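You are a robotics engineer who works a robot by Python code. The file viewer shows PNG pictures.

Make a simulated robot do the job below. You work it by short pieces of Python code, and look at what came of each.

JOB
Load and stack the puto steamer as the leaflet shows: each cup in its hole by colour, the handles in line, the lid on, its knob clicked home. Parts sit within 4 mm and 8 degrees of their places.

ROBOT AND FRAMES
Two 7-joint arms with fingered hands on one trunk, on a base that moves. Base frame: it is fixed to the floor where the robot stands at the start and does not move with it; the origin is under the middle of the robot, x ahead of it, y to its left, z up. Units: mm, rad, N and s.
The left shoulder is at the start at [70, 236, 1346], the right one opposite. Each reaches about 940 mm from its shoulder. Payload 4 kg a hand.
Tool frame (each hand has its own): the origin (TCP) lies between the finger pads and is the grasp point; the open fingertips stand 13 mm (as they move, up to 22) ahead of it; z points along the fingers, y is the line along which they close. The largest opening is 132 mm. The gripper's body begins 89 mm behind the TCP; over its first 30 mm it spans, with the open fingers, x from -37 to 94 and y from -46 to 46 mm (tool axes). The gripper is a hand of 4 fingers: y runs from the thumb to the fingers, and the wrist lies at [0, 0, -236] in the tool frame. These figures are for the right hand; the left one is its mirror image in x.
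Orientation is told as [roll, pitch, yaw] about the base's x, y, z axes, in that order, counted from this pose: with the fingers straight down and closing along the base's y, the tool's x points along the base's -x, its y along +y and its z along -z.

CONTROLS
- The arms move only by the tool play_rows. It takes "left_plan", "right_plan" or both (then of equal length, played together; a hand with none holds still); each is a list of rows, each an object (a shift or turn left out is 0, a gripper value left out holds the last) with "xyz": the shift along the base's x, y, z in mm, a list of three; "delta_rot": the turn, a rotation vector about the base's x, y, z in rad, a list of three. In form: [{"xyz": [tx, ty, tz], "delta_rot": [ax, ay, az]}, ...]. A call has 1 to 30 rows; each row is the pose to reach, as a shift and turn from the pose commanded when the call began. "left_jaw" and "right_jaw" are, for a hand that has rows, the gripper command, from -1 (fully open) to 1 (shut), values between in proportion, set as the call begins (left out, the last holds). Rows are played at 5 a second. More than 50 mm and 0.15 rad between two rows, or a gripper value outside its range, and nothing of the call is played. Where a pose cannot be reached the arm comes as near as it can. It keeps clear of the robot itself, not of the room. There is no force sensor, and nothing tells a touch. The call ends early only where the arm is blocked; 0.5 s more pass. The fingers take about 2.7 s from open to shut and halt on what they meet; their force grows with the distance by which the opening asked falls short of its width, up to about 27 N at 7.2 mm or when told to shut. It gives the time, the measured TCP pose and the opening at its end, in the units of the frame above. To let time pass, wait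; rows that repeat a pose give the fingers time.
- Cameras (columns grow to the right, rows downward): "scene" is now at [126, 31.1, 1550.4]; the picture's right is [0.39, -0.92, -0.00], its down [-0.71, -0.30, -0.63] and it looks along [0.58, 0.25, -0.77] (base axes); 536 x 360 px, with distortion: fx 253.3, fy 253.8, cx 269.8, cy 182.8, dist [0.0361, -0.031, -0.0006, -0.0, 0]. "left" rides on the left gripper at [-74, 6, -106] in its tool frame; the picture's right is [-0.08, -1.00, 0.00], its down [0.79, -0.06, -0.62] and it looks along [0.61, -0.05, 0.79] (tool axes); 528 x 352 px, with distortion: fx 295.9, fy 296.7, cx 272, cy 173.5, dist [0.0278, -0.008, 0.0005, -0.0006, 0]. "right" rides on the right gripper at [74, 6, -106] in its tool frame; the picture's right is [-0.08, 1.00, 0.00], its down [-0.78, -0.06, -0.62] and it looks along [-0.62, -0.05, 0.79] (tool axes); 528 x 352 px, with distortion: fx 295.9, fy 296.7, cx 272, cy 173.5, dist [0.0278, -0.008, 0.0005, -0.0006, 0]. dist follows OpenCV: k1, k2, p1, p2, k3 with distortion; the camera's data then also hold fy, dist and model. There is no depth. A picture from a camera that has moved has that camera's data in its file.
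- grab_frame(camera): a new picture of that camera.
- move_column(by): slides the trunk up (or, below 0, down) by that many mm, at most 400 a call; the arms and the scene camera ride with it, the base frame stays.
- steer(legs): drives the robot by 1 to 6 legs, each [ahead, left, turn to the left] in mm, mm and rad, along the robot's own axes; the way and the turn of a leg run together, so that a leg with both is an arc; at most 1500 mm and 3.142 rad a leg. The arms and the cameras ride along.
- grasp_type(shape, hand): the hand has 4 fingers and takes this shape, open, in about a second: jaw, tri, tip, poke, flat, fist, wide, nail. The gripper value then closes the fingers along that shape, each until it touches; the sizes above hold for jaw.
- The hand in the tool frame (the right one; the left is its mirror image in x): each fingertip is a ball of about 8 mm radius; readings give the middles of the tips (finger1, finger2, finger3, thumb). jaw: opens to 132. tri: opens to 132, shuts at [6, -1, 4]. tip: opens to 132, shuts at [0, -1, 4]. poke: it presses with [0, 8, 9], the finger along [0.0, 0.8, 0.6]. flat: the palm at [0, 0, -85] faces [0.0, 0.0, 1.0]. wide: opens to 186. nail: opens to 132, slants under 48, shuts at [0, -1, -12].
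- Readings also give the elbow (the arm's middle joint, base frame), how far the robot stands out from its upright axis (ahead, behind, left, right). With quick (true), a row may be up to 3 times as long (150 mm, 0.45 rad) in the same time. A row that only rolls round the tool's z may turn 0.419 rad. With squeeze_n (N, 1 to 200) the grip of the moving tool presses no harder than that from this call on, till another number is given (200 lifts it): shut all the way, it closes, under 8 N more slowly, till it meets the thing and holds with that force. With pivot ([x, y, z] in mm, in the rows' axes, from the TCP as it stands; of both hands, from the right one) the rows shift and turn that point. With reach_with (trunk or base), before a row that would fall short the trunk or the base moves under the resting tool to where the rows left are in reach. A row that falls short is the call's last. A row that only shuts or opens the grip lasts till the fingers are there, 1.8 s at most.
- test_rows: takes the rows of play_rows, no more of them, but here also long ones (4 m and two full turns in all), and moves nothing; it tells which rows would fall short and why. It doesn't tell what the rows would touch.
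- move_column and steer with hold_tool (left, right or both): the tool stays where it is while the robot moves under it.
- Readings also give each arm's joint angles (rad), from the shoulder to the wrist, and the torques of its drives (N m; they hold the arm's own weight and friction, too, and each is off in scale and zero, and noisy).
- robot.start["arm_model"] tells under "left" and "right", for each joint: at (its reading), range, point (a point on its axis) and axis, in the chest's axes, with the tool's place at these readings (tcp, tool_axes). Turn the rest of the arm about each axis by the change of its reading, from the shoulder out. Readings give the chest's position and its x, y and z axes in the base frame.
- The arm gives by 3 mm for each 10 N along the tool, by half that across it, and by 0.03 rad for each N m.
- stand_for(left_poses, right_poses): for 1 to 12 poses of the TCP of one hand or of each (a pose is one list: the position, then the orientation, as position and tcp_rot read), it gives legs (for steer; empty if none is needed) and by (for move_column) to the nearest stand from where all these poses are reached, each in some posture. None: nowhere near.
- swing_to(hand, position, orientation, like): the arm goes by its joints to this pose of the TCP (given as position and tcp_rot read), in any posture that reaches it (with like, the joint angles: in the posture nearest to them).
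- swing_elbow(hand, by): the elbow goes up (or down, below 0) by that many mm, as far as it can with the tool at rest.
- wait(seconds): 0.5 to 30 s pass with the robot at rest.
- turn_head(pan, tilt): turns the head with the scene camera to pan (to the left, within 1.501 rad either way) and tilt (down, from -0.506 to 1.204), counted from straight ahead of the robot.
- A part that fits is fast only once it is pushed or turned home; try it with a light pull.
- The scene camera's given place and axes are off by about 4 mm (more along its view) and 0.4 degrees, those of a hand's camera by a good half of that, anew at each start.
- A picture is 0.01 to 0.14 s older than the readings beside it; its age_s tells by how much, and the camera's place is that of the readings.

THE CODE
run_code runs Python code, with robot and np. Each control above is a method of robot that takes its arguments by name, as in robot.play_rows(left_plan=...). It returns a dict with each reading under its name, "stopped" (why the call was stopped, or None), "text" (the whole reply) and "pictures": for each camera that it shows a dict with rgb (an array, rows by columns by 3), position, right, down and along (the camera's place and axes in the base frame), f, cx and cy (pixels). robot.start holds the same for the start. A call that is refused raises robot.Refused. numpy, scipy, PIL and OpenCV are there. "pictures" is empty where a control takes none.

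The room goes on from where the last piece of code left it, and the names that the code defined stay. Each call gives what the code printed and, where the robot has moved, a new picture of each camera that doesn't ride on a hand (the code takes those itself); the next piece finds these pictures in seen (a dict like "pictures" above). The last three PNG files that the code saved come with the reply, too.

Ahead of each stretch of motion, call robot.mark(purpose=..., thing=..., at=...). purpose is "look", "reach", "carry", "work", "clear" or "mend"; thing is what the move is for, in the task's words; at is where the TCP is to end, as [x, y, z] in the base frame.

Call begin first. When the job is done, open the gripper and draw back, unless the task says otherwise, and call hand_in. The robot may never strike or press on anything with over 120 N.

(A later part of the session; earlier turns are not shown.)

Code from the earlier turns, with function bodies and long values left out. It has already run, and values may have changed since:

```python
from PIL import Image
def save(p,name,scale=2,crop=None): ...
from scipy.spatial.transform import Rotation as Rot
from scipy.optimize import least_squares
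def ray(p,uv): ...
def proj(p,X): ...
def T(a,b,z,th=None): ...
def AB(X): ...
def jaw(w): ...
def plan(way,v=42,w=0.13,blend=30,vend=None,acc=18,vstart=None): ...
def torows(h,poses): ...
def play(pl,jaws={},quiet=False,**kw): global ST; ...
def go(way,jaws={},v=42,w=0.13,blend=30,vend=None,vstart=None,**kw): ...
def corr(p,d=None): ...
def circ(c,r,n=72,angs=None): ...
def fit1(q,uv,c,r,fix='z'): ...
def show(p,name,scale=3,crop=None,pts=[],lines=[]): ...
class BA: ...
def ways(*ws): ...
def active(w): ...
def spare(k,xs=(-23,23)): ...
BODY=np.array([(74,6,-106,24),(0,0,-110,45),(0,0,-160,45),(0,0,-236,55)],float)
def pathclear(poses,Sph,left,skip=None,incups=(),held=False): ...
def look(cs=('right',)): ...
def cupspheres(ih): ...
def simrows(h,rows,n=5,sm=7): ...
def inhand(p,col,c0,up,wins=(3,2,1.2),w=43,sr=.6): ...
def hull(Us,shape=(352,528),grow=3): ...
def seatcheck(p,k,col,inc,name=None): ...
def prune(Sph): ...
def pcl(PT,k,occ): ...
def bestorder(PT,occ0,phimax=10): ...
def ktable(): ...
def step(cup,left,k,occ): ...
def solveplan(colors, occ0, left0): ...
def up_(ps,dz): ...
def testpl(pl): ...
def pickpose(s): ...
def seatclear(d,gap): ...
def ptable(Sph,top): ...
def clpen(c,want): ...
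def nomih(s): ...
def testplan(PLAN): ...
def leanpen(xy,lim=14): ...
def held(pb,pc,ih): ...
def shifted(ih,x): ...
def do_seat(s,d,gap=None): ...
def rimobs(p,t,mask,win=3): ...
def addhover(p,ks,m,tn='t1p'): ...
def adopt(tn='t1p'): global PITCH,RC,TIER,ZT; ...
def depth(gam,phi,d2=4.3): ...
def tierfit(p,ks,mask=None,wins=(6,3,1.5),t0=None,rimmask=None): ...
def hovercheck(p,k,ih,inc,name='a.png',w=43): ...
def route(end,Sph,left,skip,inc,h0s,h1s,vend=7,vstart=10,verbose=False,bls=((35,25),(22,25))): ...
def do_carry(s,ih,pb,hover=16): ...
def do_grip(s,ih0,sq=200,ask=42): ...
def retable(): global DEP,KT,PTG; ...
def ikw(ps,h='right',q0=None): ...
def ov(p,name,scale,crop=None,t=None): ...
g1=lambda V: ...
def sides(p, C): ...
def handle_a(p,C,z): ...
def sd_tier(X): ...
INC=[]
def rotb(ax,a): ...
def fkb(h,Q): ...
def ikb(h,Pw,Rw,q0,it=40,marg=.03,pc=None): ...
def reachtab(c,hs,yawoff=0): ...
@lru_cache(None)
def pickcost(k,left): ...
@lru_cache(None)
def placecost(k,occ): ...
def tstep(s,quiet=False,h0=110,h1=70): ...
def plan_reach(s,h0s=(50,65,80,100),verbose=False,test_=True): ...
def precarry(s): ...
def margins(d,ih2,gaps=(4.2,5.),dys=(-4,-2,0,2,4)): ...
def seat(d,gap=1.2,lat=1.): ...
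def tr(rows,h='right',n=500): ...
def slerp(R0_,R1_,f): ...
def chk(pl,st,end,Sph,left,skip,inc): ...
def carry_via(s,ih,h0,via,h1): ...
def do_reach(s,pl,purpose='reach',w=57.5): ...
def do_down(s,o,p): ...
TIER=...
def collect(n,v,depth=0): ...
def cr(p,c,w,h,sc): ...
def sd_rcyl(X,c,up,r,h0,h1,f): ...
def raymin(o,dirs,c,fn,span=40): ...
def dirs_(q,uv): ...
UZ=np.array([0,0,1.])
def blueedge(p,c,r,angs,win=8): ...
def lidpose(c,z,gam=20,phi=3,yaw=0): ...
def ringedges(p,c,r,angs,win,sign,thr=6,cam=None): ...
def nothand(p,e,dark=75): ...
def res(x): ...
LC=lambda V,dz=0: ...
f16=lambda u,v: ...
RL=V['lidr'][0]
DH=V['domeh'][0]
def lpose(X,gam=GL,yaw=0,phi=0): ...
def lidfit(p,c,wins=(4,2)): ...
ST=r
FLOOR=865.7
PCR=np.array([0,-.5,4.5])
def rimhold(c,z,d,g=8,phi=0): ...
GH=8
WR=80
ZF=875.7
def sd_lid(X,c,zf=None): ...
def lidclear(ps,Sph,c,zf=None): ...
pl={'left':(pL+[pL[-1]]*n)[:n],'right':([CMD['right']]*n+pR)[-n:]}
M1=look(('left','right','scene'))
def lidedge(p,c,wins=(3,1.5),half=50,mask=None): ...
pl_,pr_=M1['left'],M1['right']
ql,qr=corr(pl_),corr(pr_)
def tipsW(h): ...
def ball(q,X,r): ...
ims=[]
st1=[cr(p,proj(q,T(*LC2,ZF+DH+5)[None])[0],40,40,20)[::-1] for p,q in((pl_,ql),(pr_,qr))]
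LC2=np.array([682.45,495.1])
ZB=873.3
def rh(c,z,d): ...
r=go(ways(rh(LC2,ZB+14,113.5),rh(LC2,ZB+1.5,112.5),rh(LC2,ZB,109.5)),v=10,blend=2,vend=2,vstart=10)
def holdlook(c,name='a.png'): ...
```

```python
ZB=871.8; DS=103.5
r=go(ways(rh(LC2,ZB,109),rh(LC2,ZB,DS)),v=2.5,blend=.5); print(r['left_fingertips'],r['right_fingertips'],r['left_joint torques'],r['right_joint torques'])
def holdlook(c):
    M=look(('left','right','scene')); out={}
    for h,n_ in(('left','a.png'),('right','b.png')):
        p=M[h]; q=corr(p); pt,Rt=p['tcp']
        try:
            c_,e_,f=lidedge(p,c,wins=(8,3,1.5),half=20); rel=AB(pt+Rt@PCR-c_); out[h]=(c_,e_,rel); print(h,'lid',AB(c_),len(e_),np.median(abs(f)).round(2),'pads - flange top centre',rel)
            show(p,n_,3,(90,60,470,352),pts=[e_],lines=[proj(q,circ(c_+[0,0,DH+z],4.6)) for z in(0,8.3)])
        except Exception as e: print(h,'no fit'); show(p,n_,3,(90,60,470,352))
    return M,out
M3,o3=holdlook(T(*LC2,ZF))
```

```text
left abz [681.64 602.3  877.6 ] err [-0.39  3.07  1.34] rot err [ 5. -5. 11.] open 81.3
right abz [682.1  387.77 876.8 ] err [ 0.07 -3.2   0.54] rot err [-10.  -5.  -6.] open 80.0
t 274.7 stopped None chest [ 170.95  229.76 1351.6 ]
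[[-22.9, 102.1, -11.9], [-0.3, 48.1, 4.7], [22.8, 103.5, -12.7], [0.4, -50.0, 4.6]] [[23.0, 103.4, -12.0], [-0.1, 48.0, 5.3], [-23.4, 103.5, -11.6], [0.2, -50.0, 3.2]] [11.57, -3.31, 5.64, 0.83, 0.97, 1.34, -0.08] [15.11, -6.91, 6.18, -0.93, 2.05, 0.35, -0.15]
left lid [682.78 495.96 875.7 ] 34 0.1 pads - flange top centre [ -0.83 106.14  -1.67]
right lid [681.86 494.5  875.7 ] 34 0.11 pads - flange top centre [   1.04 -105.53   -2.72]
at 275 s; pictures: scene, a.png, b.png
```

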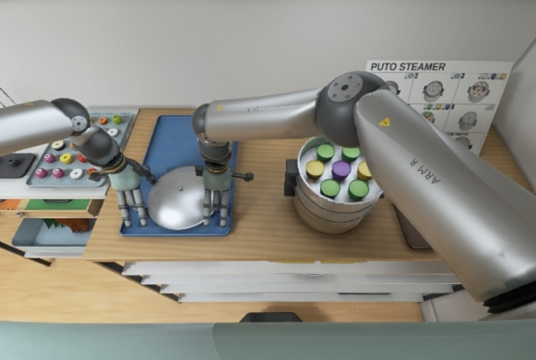

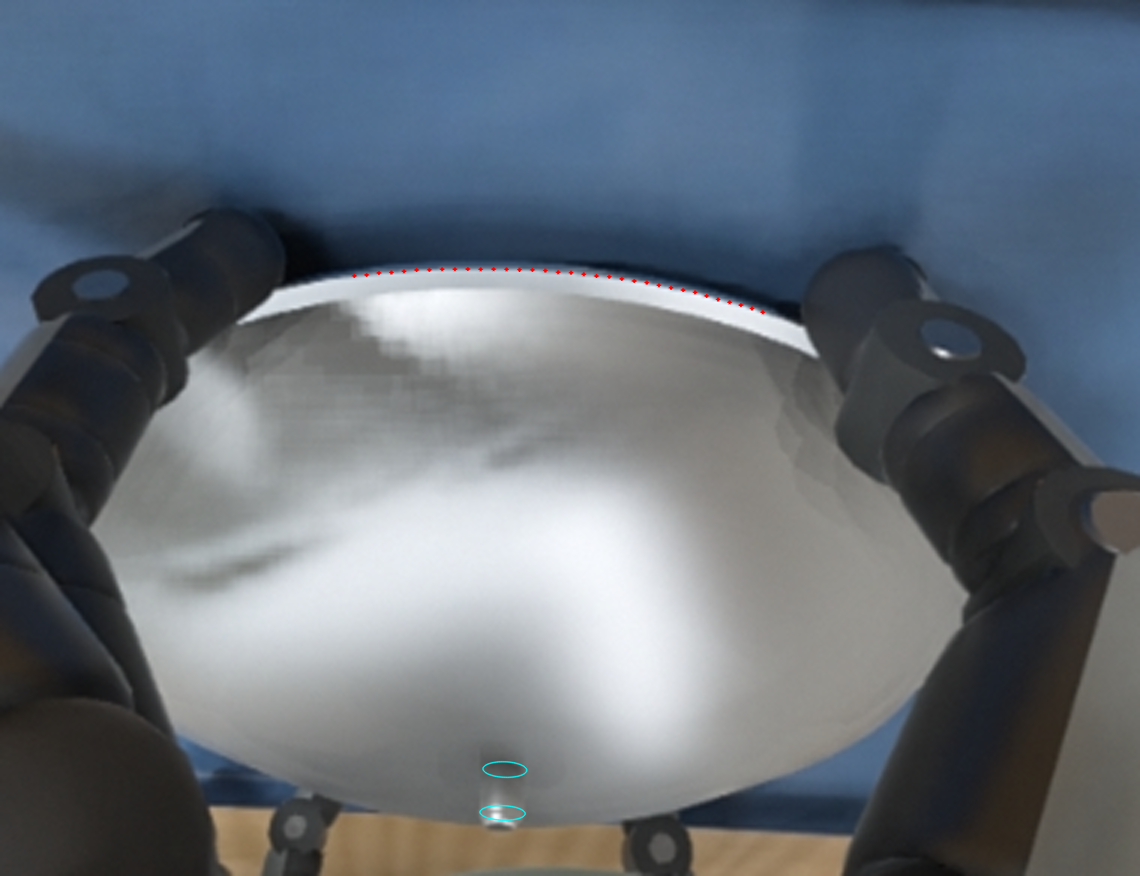

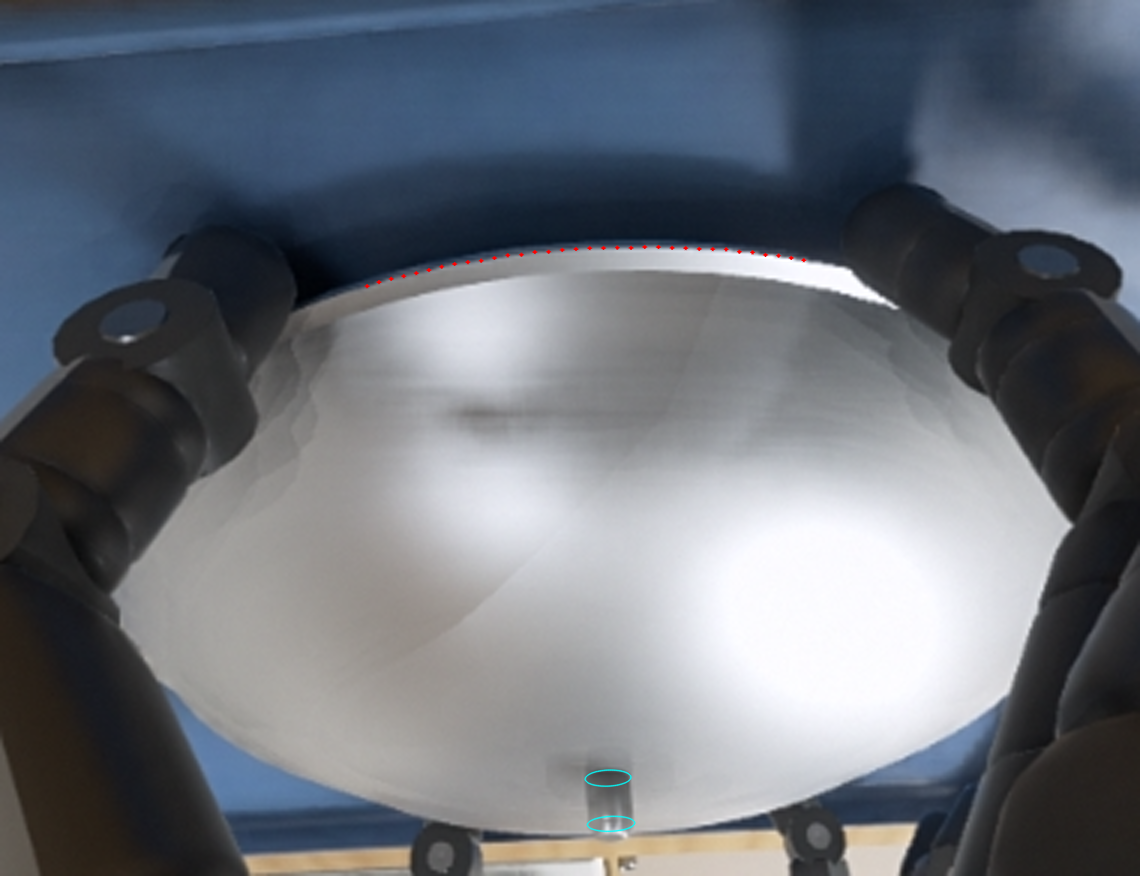

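```python
robot.mark(purpose='carry',thing='lid onto tier 2',at=list(rh(TIER[:2],1048,DS)['left'][0]))
r=go(ways(rh(LC2,ZB+16,DS)),v=6,vstart=3); print(r['left_fingertips'],r['right_fingertips'],r['left_joint torques'],r['right_joint torques'])
M4,o4=holdlook(T(*LC2,ZF+14.5))
for h in('left','right'):
    if h in o4: print(h,'edge row before/after',o3[h][1][:,1].min().round(2),o4[h][1][:,1].min().round(2))
Image.fromarray(np.vstack([np.hstack([cr(M[h],(u,322),70,60,6) for M in(M3,M4)]) for h,u in(('left',258),('right',293))])).save('c.png')
```

```text
left abz [681.14 601.43 892.6 ] err [-0.89  2.2   0.34] rot err [ 3.  3. 11.] open 79.7
right abz [682.42 387.51 890.  ] err [ 0.39 -3.46 -2.26] rot err [-8.  2. -4.] open 81.7
t 275.8 stopped None chest [ 172.24  229.95 1351.4 ]
[[-22.9, 102.1, -11.9], [-0.3, 48.1, 4.7], [22.8, 103.5, -12.7], [0.4, -50.0, 4.6]] [[23.0, 103.4, -12.0], [-0.5, 48.9, 4.6], [-23.4, 103.5, -11.6], [-0.1, -49.9, 4.1]] [13.71, -3.88, 6.52, 1.09, 0.96, 1.39, -0.23] [17.25, -5.61, 7.24, -1.98, 2.07, 0.21, -0.14]
left lid [682.94 494.89 890.2 ] 33 0.11 pads - flange top centre [ -1.72 106.01  -1.86]
right lid [681.63 491.83 890.2 ] 33 0.09 pads - flange top centre [   0.96 -103.8    -3.76]
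left edge row before/after 149.17 149.22
right edge row before/after 141.82 139.8
at 276 s; pictures: scene, a.png, b.png, c.png
```

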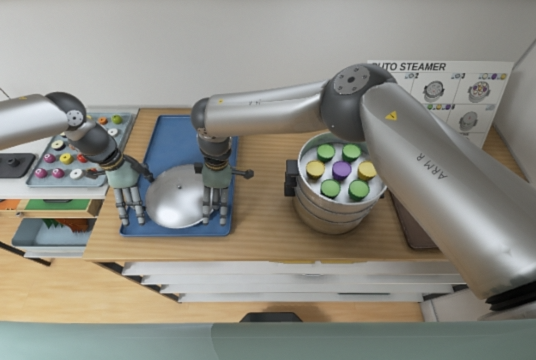

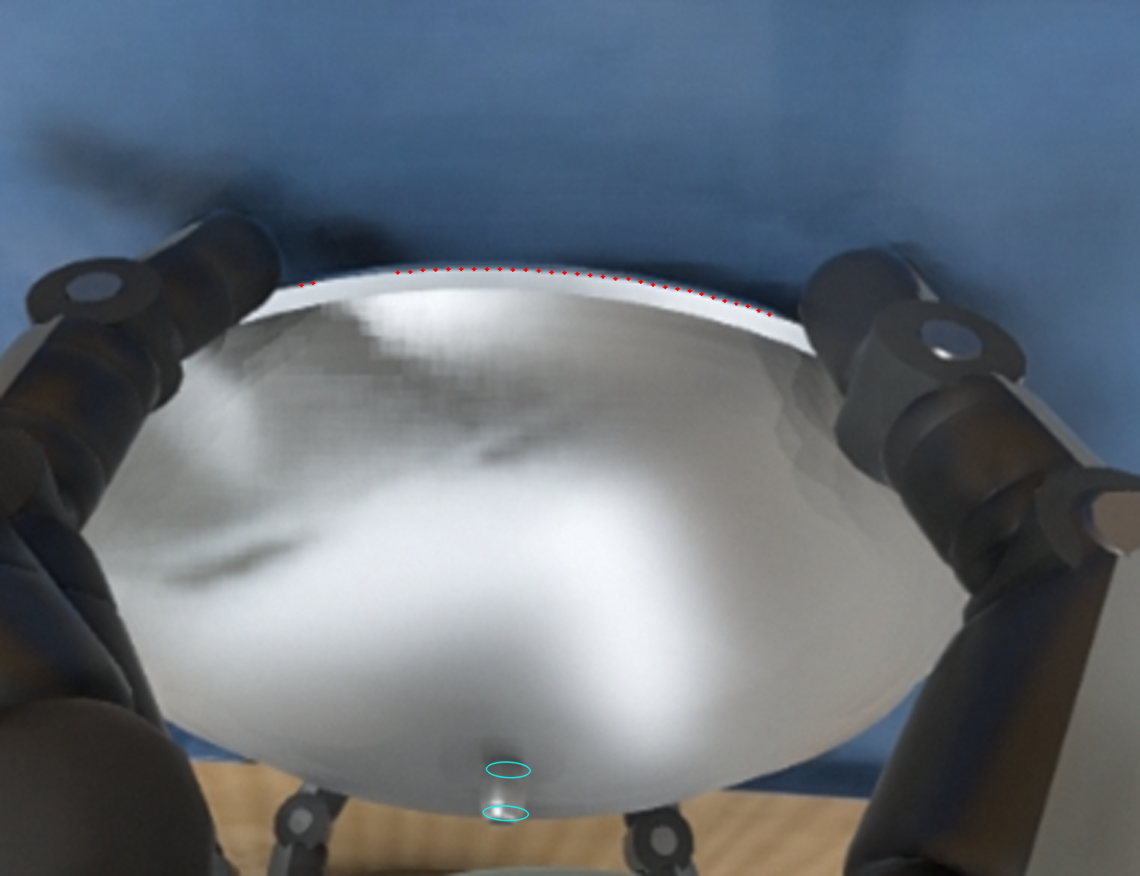

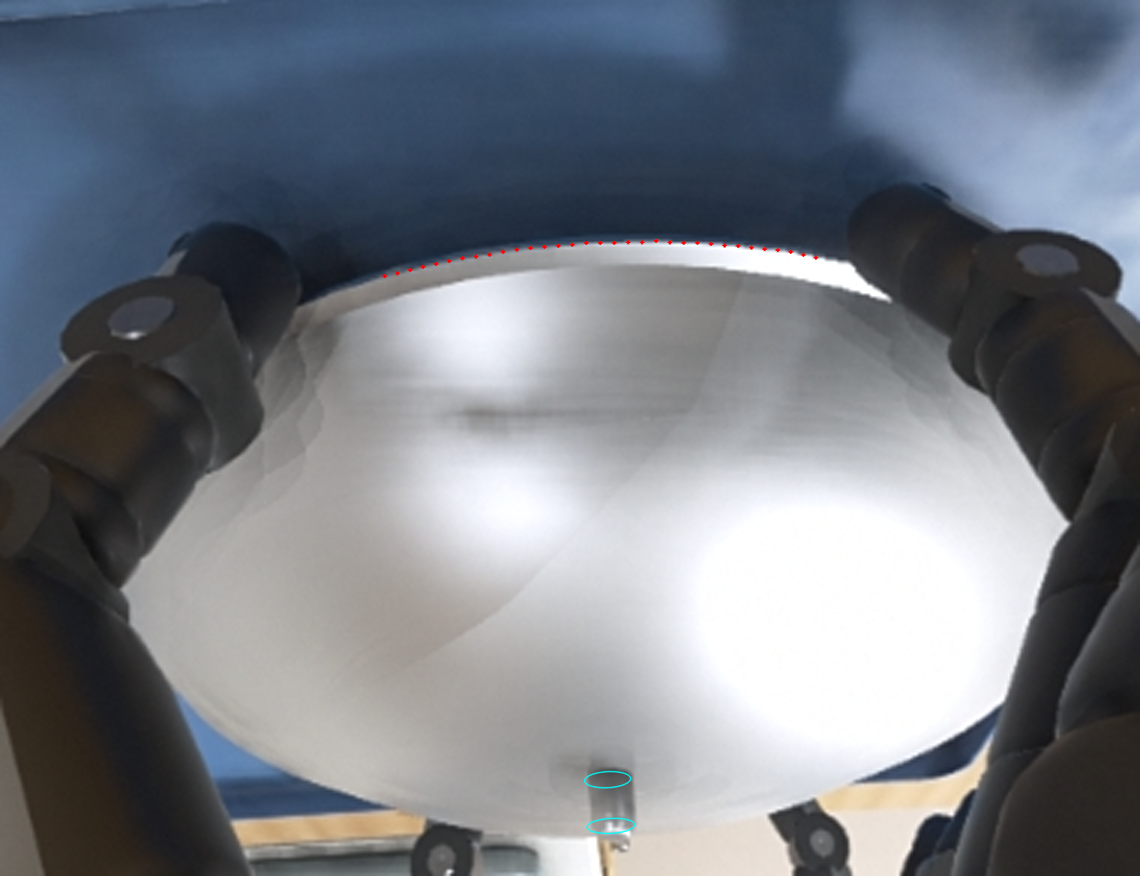

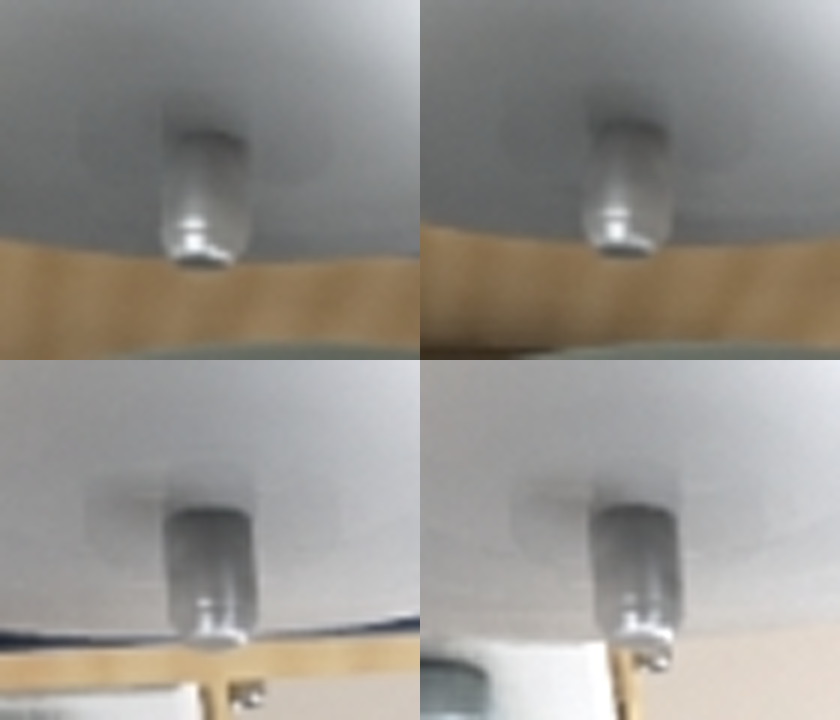

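```python
DS=102.5; TG=np.array([671.4,52.6]); ZS=1048.6
way=ways(rh(LC2,ZB+45,DS),rh([680,455],1030,DS),rh([676,330],1084,DS),rh(TG,1082,DS),rh(TG,ZS+15,DS))
pl=plan(way,v=27,blend=[15,60,60,14],vstart=3,vend=3); print(len(pl['left']))
print(np.array([AB(x[0]) for x in pl['left']]).round()[:,1:].T)
SR=np.vstack([active(80),spare(102),BODY]); SL=np.vstack([active(80),spare(102),BODY*[-1,1,1,1]])
print('right',pathclear(simrows('right',pl['right'],n=1,sm=4),SR,[],'knob',INC).round()); print('left',pathclear(simrows('left',pl['left'],n=1,sm=4),SL,[],'knob',INC).round())
def tpl(pl):
    n=len(pl['left']); ii=np.unique(np.linspace(0,n-1,min(30,n)).round().astype(int)); r=robot.test_rows(**{h+'_plan':torows(h,[pl[h][i] for i in ii]) for h in pl}); t=r['text'].split('\n')[0]; print(t[:400]); return 'short' not in r['text']
print(tpl(pl))
```

```text
28
[[ 599.  599.  598.  594.  589.  582.  574.  561.  543.  522.  498.  473.  448.  421.  395.  368.  341.  314.  287.  260.  235.  213.  193.  177.  164.  156.
   156.  156.]
 [ 898.  906.  918.  932.  948.  967.  989. 1012. 1032. 1048. 1060. 1071. 1079. 1084. 1087. 1088. 1088. 1088. 1087. 1087. 1087. 1087. 1087. 1087. 1086. 1080.
  1073. 1068.]]
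right [13. 13. 15. 18. 25. 34. 44. 44. 44. 44. 44. 44. 44. 44. 44. 44. 44. 43. 31. 26. 31. 42. 42. 41. 41. 39. 30. 24. 20. 15. 11.  8.  7.  7.]
left [13. 13. 15. 18. 25. 34. 44. 44. 44. 44. 44. 44. 44. 44. 44. 44. 44. 44. 44. 44. 44. 44. 44. 44. 44. 44. 37. 28. 21. 15. 11.  8.  7.  7.]
every row is in reach
True
at 276 s; pictures: scene
```

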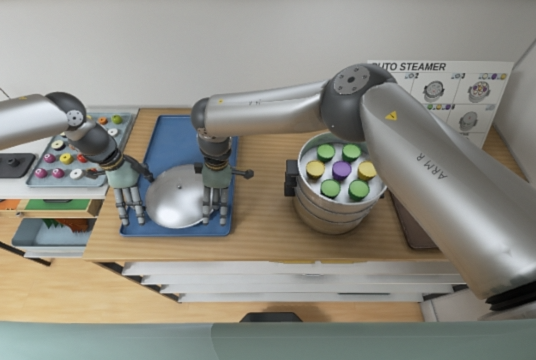

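```python
dd=np.array([AB(a[0]-b[0]) for a,b in zip(pl['left'],pl['right'])]); print(dd[[0,1,2,3,10,20,-1]].round(2)); assert np.ptp(dd[4:],axis=0).max()<.3
r=play(pl); print(r['left_fingertips'],r['right_fingertips'],r['left_joint torques'],r['right_joint torques'])
M5,o5=holdlook(T(*TG,ZS+15+1.9))
for h in('left','right'):
    if h in o5: print(h,'edge row',[o[h][1][:,1].min().round(2) for o in(o3,o4,o5)])
save(M5['scene'],'c.png',6,(260,90,420,240))
```

```text
[[  0.   207.87   0.  ]
 [  0.   207.29   0.  ]
 [ -0.   206.65   0.  ]
 [  0.   206.27   0.  ]
 [  0.   206.25   0.  ]
 [  0.   206.25   0.  ]
 [ -0.   206.25   0.  ]]
left abz [ 670.36  157.44 1068.8 ] err [-0.62  1.71  0.74] rot err [10.  3.  6.] open 81.2
right abz [ 671.9   -56.15 1067.2 ] err [ 0.92 -5.63 -0.86] rot err [-6.  4. -4.] open 81.2
t 281.9 stopped None chest [ 172.69  225.59 1353.7 ]
[[-22.9, 102.1, -11.9], [-0.2, 47.9, 6.5], [22.8, 103.5, -12.7], [0.4, -50.0, 4.6]] [[23.0, 103.4, -12.0], [-0.3, 47.7, 6.8], [-23.4, 103.5, -11.6], [-0.1, -49.9, 4.1]] [16.3, -2.01, 8.7, -2.32, 2.82, 0.27, 0.04] [14.41, -9.9, 8.1, 0.28, 2.32, 1.25, -0.12]
left lid [ 670.07   51.36 1065.5 ] 7 0.14 pads - flange top centre [  0.85 105.12  -1.34]
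right no fit
left edge row [np.float64(149.17), np.float64(149.22), np.float64(147.07)]
at 282 s; pictures: scene, a.png, b.png, c.png
```

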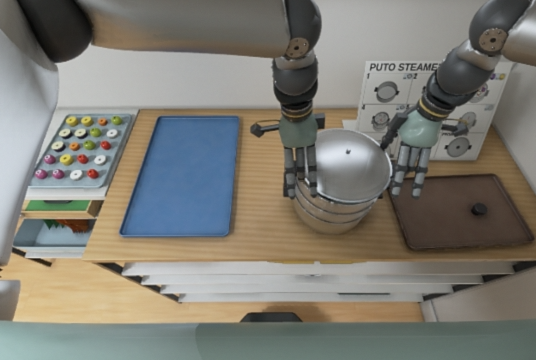

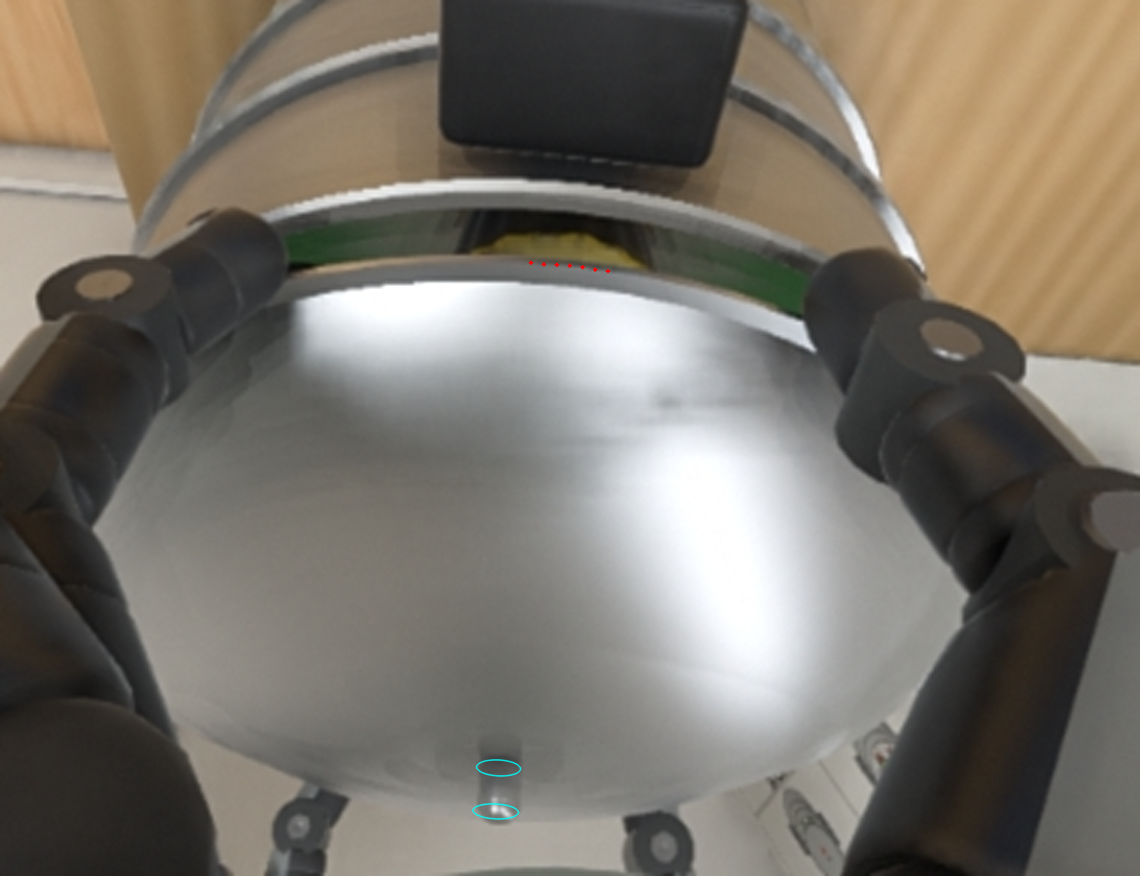

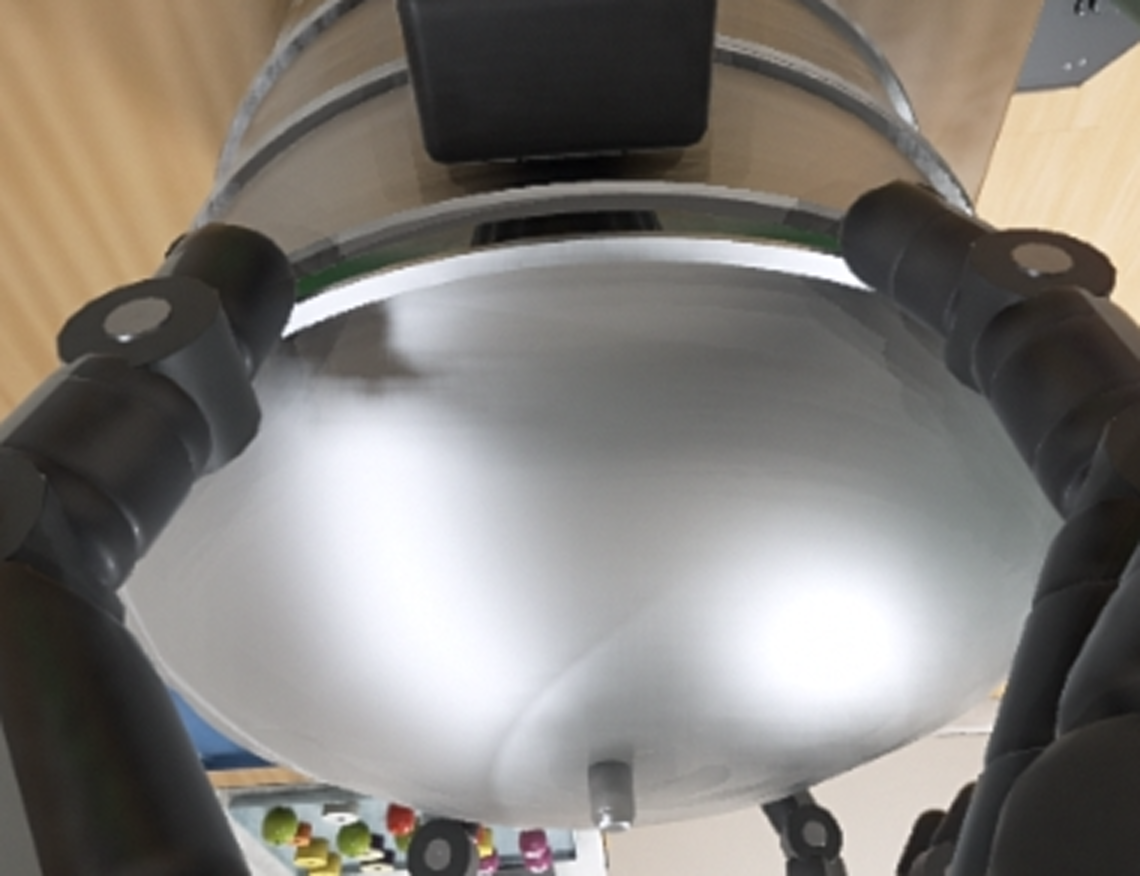

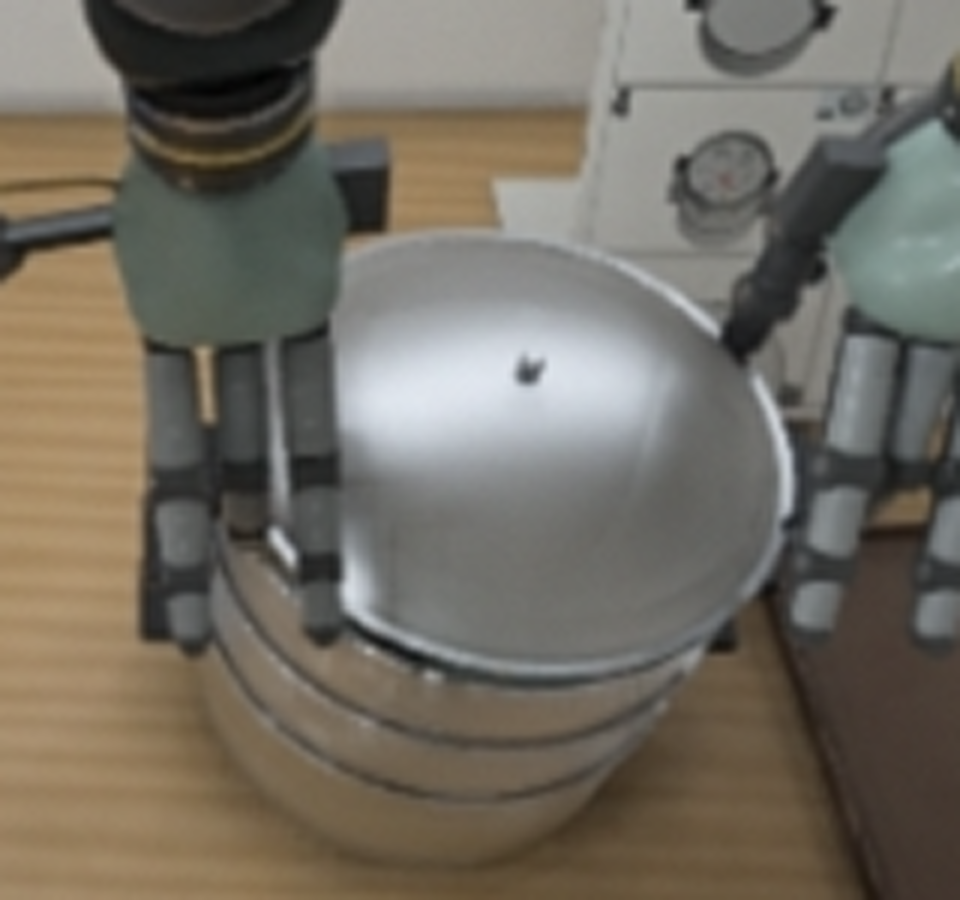

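```python
RI=106.3-.2
def arc(p,c,r,sign,wins=(4,1.5),half=19,thr=8):
    q=corr(p); v=AB(np.array(q['position']))[:2]-AB(c)[:2]; an=np.degrees(np.arctan2(v[1],v[0]))
    for w_ in wins:
        e=ringedges(p,c,r,np.arange(an-half,an+half+.1,.75),w_,sign,thr); c,_,f=fit1(q,e,c,r,'zr')
    e=e[abs(f)<.5]; c,_,f=fit1(q,e,c,r,'zr'); return c,e,np.median(abs(f))
ZR=TIER[2]+39.3; A5={}
for h,n_,b0 in(('left','a.png',51.0),('right','b.png',50.)):
    p=M5[h]; q=corr(p)
    ct,et,ft=arc(p,T(*TIER[:2],ZR),106.85,1,wins=(4,1.5))
    cl,el,fl=arc(p,T(671,b0,1064.5),RI,0,wins=(2.5,1.5))
    print(h,'tier',AB(ct),len(et),ft.round(2),'lid',AB(cl),len(el),fl.round(2)); A5[h]=(et,el)
    show(p,n_,6,(160,100,400,190),pts=[et,el])
Image.fromarray(np.hstack([show(M5['left'],None,16,(237,300,277,345)),show(M5['right'],None,16,(274,302,314,347))])).save('c.png')
```

```text
left tier [ 671.95   52.22 1048.93] 50 0.09 lid [ 670.55   50.66 1064.5 ] 49 0.1
right tier [ 675.68   52.35 1048.93] 14 0.25 lid [ 671.08   49.03 1064.5 ] 51 0.18
at 282 s; pictures: a.png, b.png, c.png
```

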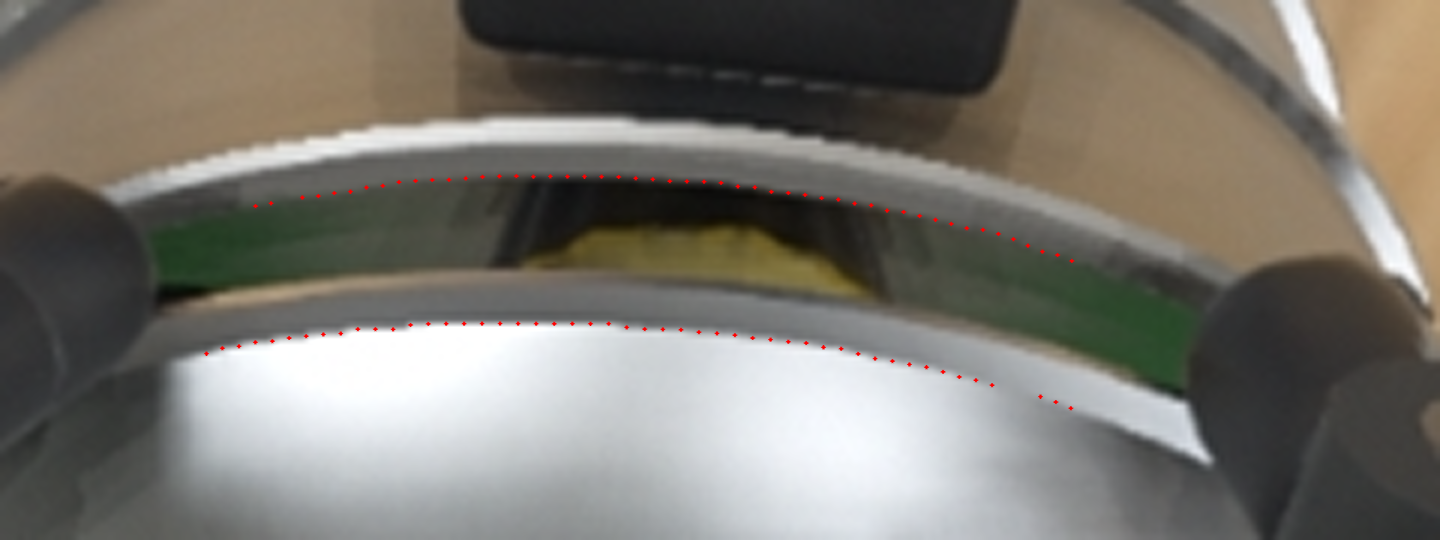

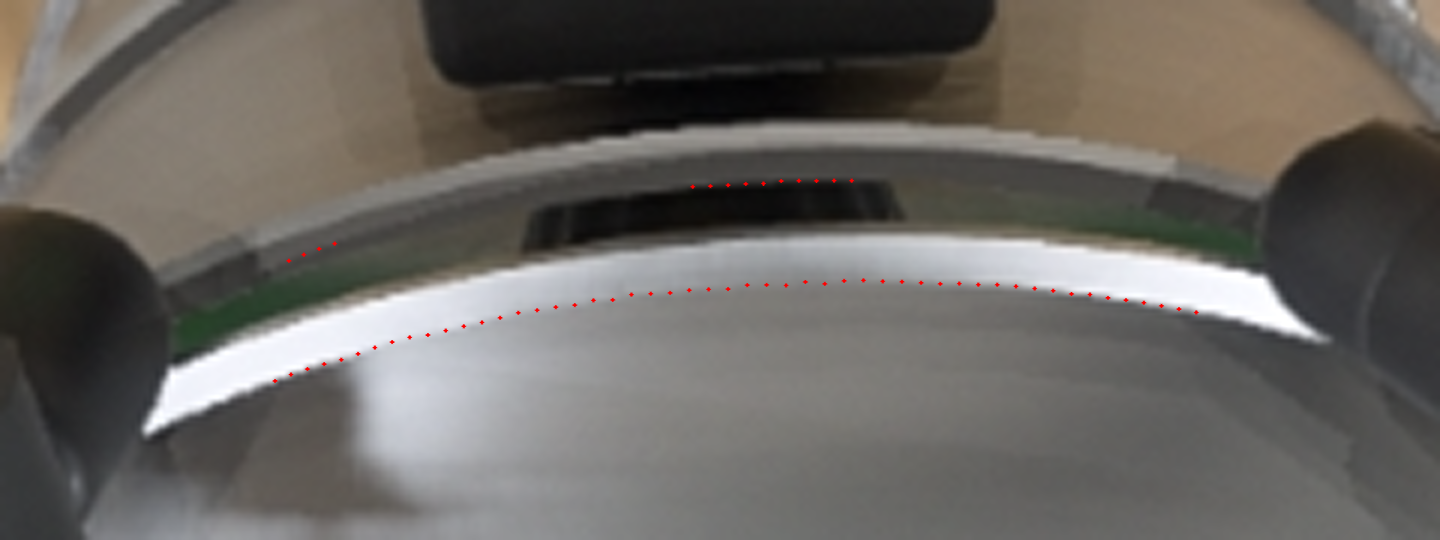

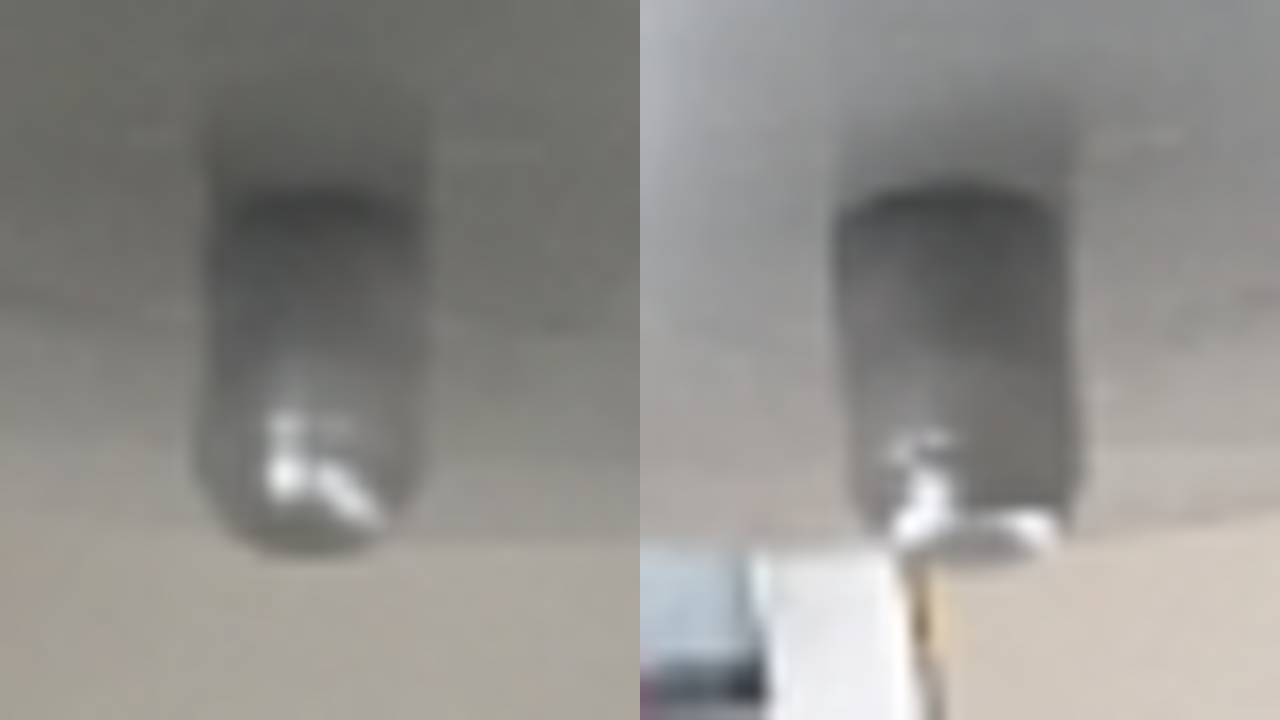

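```python
def campert(q,d):
    q=dict(q); Rm=Rot.from_rotvec(d[3:]*1e-3).as_matrix(); pv=q['pivot']
    q['position']=pv+Rm@(np.array(q['position'])-pv)+d[:3]
    for k in('right','down','along'): q[k]=Rm@np.array(q[k])
    return q
def pres(q,uv,c,up,r):
    o=np.array(q['position']); d=ray(q,uv); t=((c-o)@up)/(d@up); X=o+d*t[:,None]-c; n=np.linalg.norm(X,axis=1)
    Y=c+X/n[:,None]*r; tn=np.cross(up,X/n[:,None]); a=proj(q,Y); b=proj(q,Y+tn*.1)-a; b/=np.linalg.norm(b,axis=1)[:,None]; e=uv-a
    return e[:,0]*b[:,1]-e[:,1]*b[:,0]
def lidsolve(M,A,studpx,x0,zfix=None):
    Q={}
    for h in A: Q[h]=dict(corr(M[h])); Q[h]['pivot']=M[h]['tcp'][0]
    def res(x):
        c=T(*x[:3]); up=T(np.radians(x[3]),np.radians(x[4]),1); up/=np.linalg.norm(up); o=[x[3]/.7,x[4]/1.]
        if zfix: o.append((x[2]-zfix)/.3)
        for j,h in enumerate(A):
            d=x[5+6*j:11+6*j]; q=campert(Q[h],d); et,el=A[h]; o+=list(d/[.9,.9,.9,4,4,4])
            o+=list(pres(q,et,T(*TIER[:2],ZR),UZ,110.35)/.25*np.sqrt(4/len(et))); o+=list(pres(q,el,c,up,RI)/.25*np.sqrt(4/len(el)))
            if h in studpx:
                u=np.array(q['position'])-c; u-=(u@up)*up; u/=np.linalg.norm(u); o+=list((proj(q,(c+DH*up+4.6*u)[None])[0]-studpx[h])/[.4,.8])
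        return np.array(o)
    s_=least_squares(res,np.r_[x0,0,0,np.zeros(6*len(A))]); sd=np.sqrt(np.diag(np.linalg.inv(s_.jac.T@s_.jac)))
    print('lid',s_.x[:5],'+-',sd[:5],'offset',s_.x[:2]-TIER[:2],'poses',s_.x[5:].round(1),'chi',(s_.fun**2).sum().round(1)); return s_.x
for h in A5:
    ct,et,ft=arc(M5[h],T(*TIER[:2],ZR),110.35,1,wins=(2.5,1.5),thr=5); print(h,AB(ct),len(et),ft); A5[h]=(et,A5[h][1])
Image.fromarray(np.vstack([show(M5[h],None,6,(160,100,400,190),pts=A5[h]) for h in A5])).save('a.png')
SP5={'left':np.array([237+(318+.5)/16-.5,300+(186+.5)/16-.5]),'right':np.array([274+(950-640+.5)/16-.5,302+(178+.5)/16-.5])}
x5=lidsolve(M5,A5,SP5,[671,50,1064.5])
qs=corr(M5['scene']); c_=T(*x5[:3]); show(M5['scene'],'b.png',8,(290,115,400,220),lines=[proj(qs,circ(c_,RL)),proj(qs,circ(c_+[0,0,DH+5],4.6))]);
```

```text
left [ 672.12   52.13 1048.93] 51 0.10006738638118587
right [ 672.12   52.76 1048.93] 50 0.09337051522176484
lid [ 670.05   50.32 1063.14    0.25   -0.24] +- [0.41 0.99 0.13 0.33 0.62] offset [-1.66 -2.21] poses [-0.1 -0.1 -0.5  1.5  0.4 -0.3 -0.3 -0.2 -0.2 -0.5 -1.2  0.7] chi 7.9
at 282 s; pictures: a.png, b.png
```

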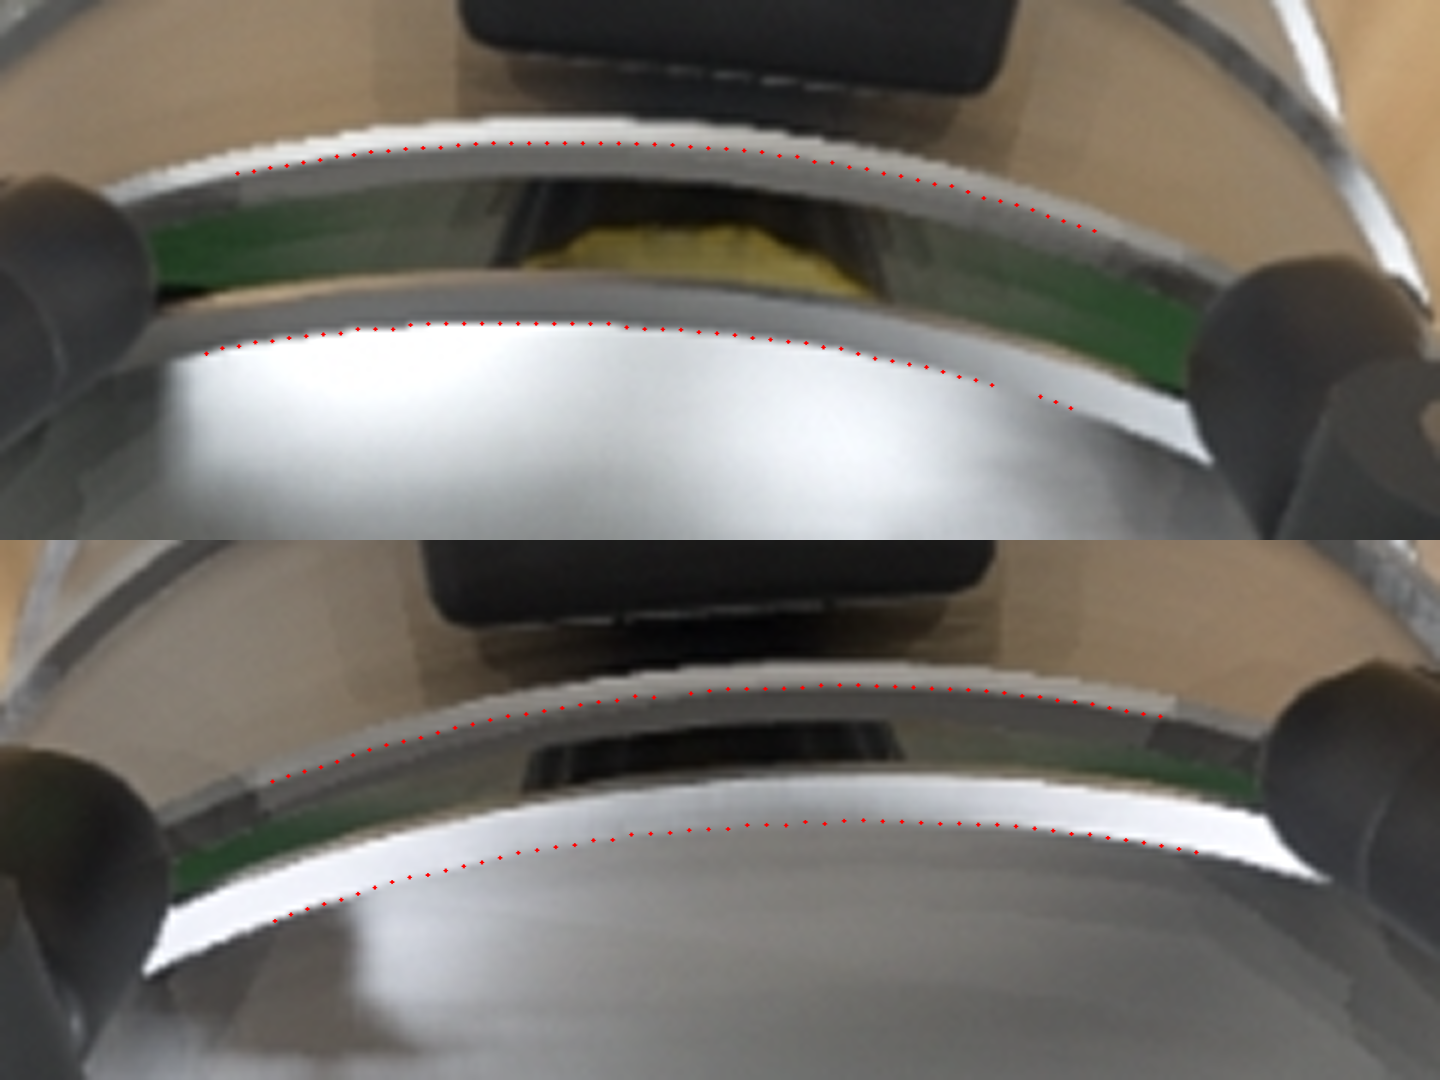

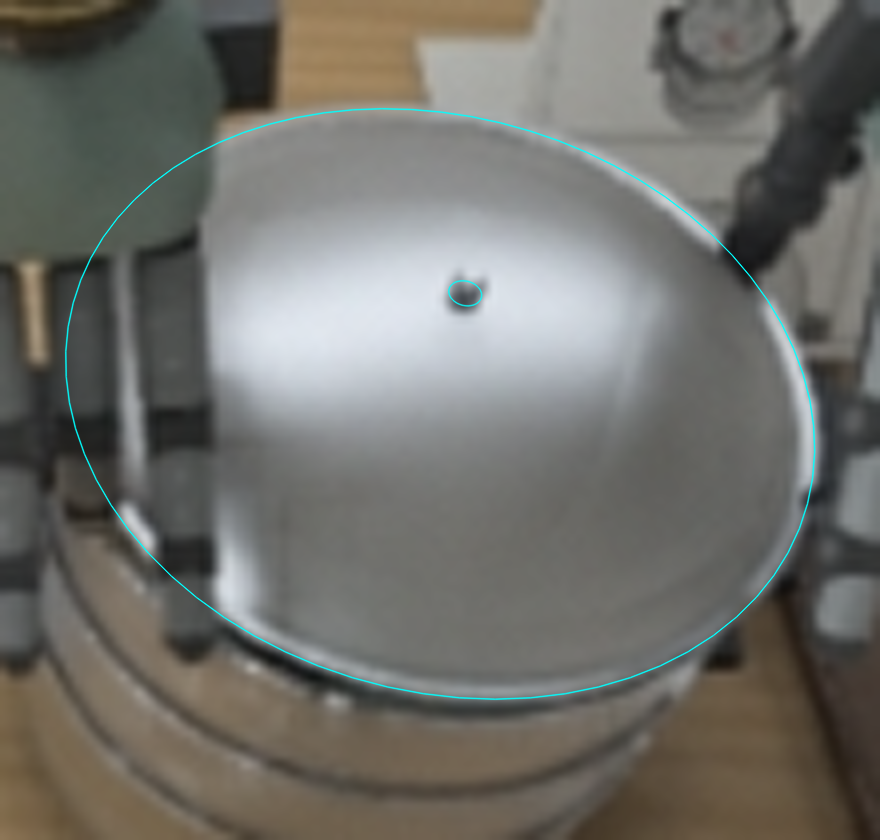

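```python
TG2=TG+[1.4,2.0]; z0=ZS+15
seq=[rh(TG+[.9,1.3],z0,DS),rh(TG2,z0-.7,DS),rh(TG2,z0-3,DS),rh(TG2,z0-6.5,103.3),rh(TG2,z0-10,105.2),rh(TG2,z0-12.3,106.3),rh(TG2,z0-13.2,106.6)]
robot.mark(purpose='carry',thing='lid onto tier 2',at=list(seq[-1]['left'][0]))
r=play(ways(*seq)); print(r['left_fingertips'],r['right_fingertips'],r['left_joint torques'],r['right_joint torques'])
M6=look(('left','right','scene'))
Image.fromarray(np.vstack([show(M6[h],None,5,(130,80,430,190)) for h in('left','right')])).save('a.png')
save(M6['scene'],'c.png',6,(260,90,420,240))
```

```text
left abz [ 671.89  159.16 1055.5 ] err [-0.48 -2.67  0.64] rot err [3. 2. 1.] open 79.9
right abz [ 671.89  -54.95 1055.8 ] err [-0.49 -2.32  0.94] rot err [-2. -0. -2.] open 79.2
t 284.4 stopped None chest [ 172.3   225.44 1353.7 ]
[[-22.9, 102.1, -11.9], [0.7, 48.7, 4.9], [22.8, 103.5, -12.7], [-0.6, -48.9, 4.1]] [[23.0, 103.4, -12.0], [-0.5, 48.3, 4.4], [-23.4, 103.5, -11.6], [0.1, -49.2, 4.2]] [16.13, 1.37, 6.15, -1.19, 1.0, 0.25, 0.05] [14.02, -7.5, 7.26, -0.65, 0.94, 0.43, -0.05]
at 284 s; pictures: scene, a.png, c.png
```

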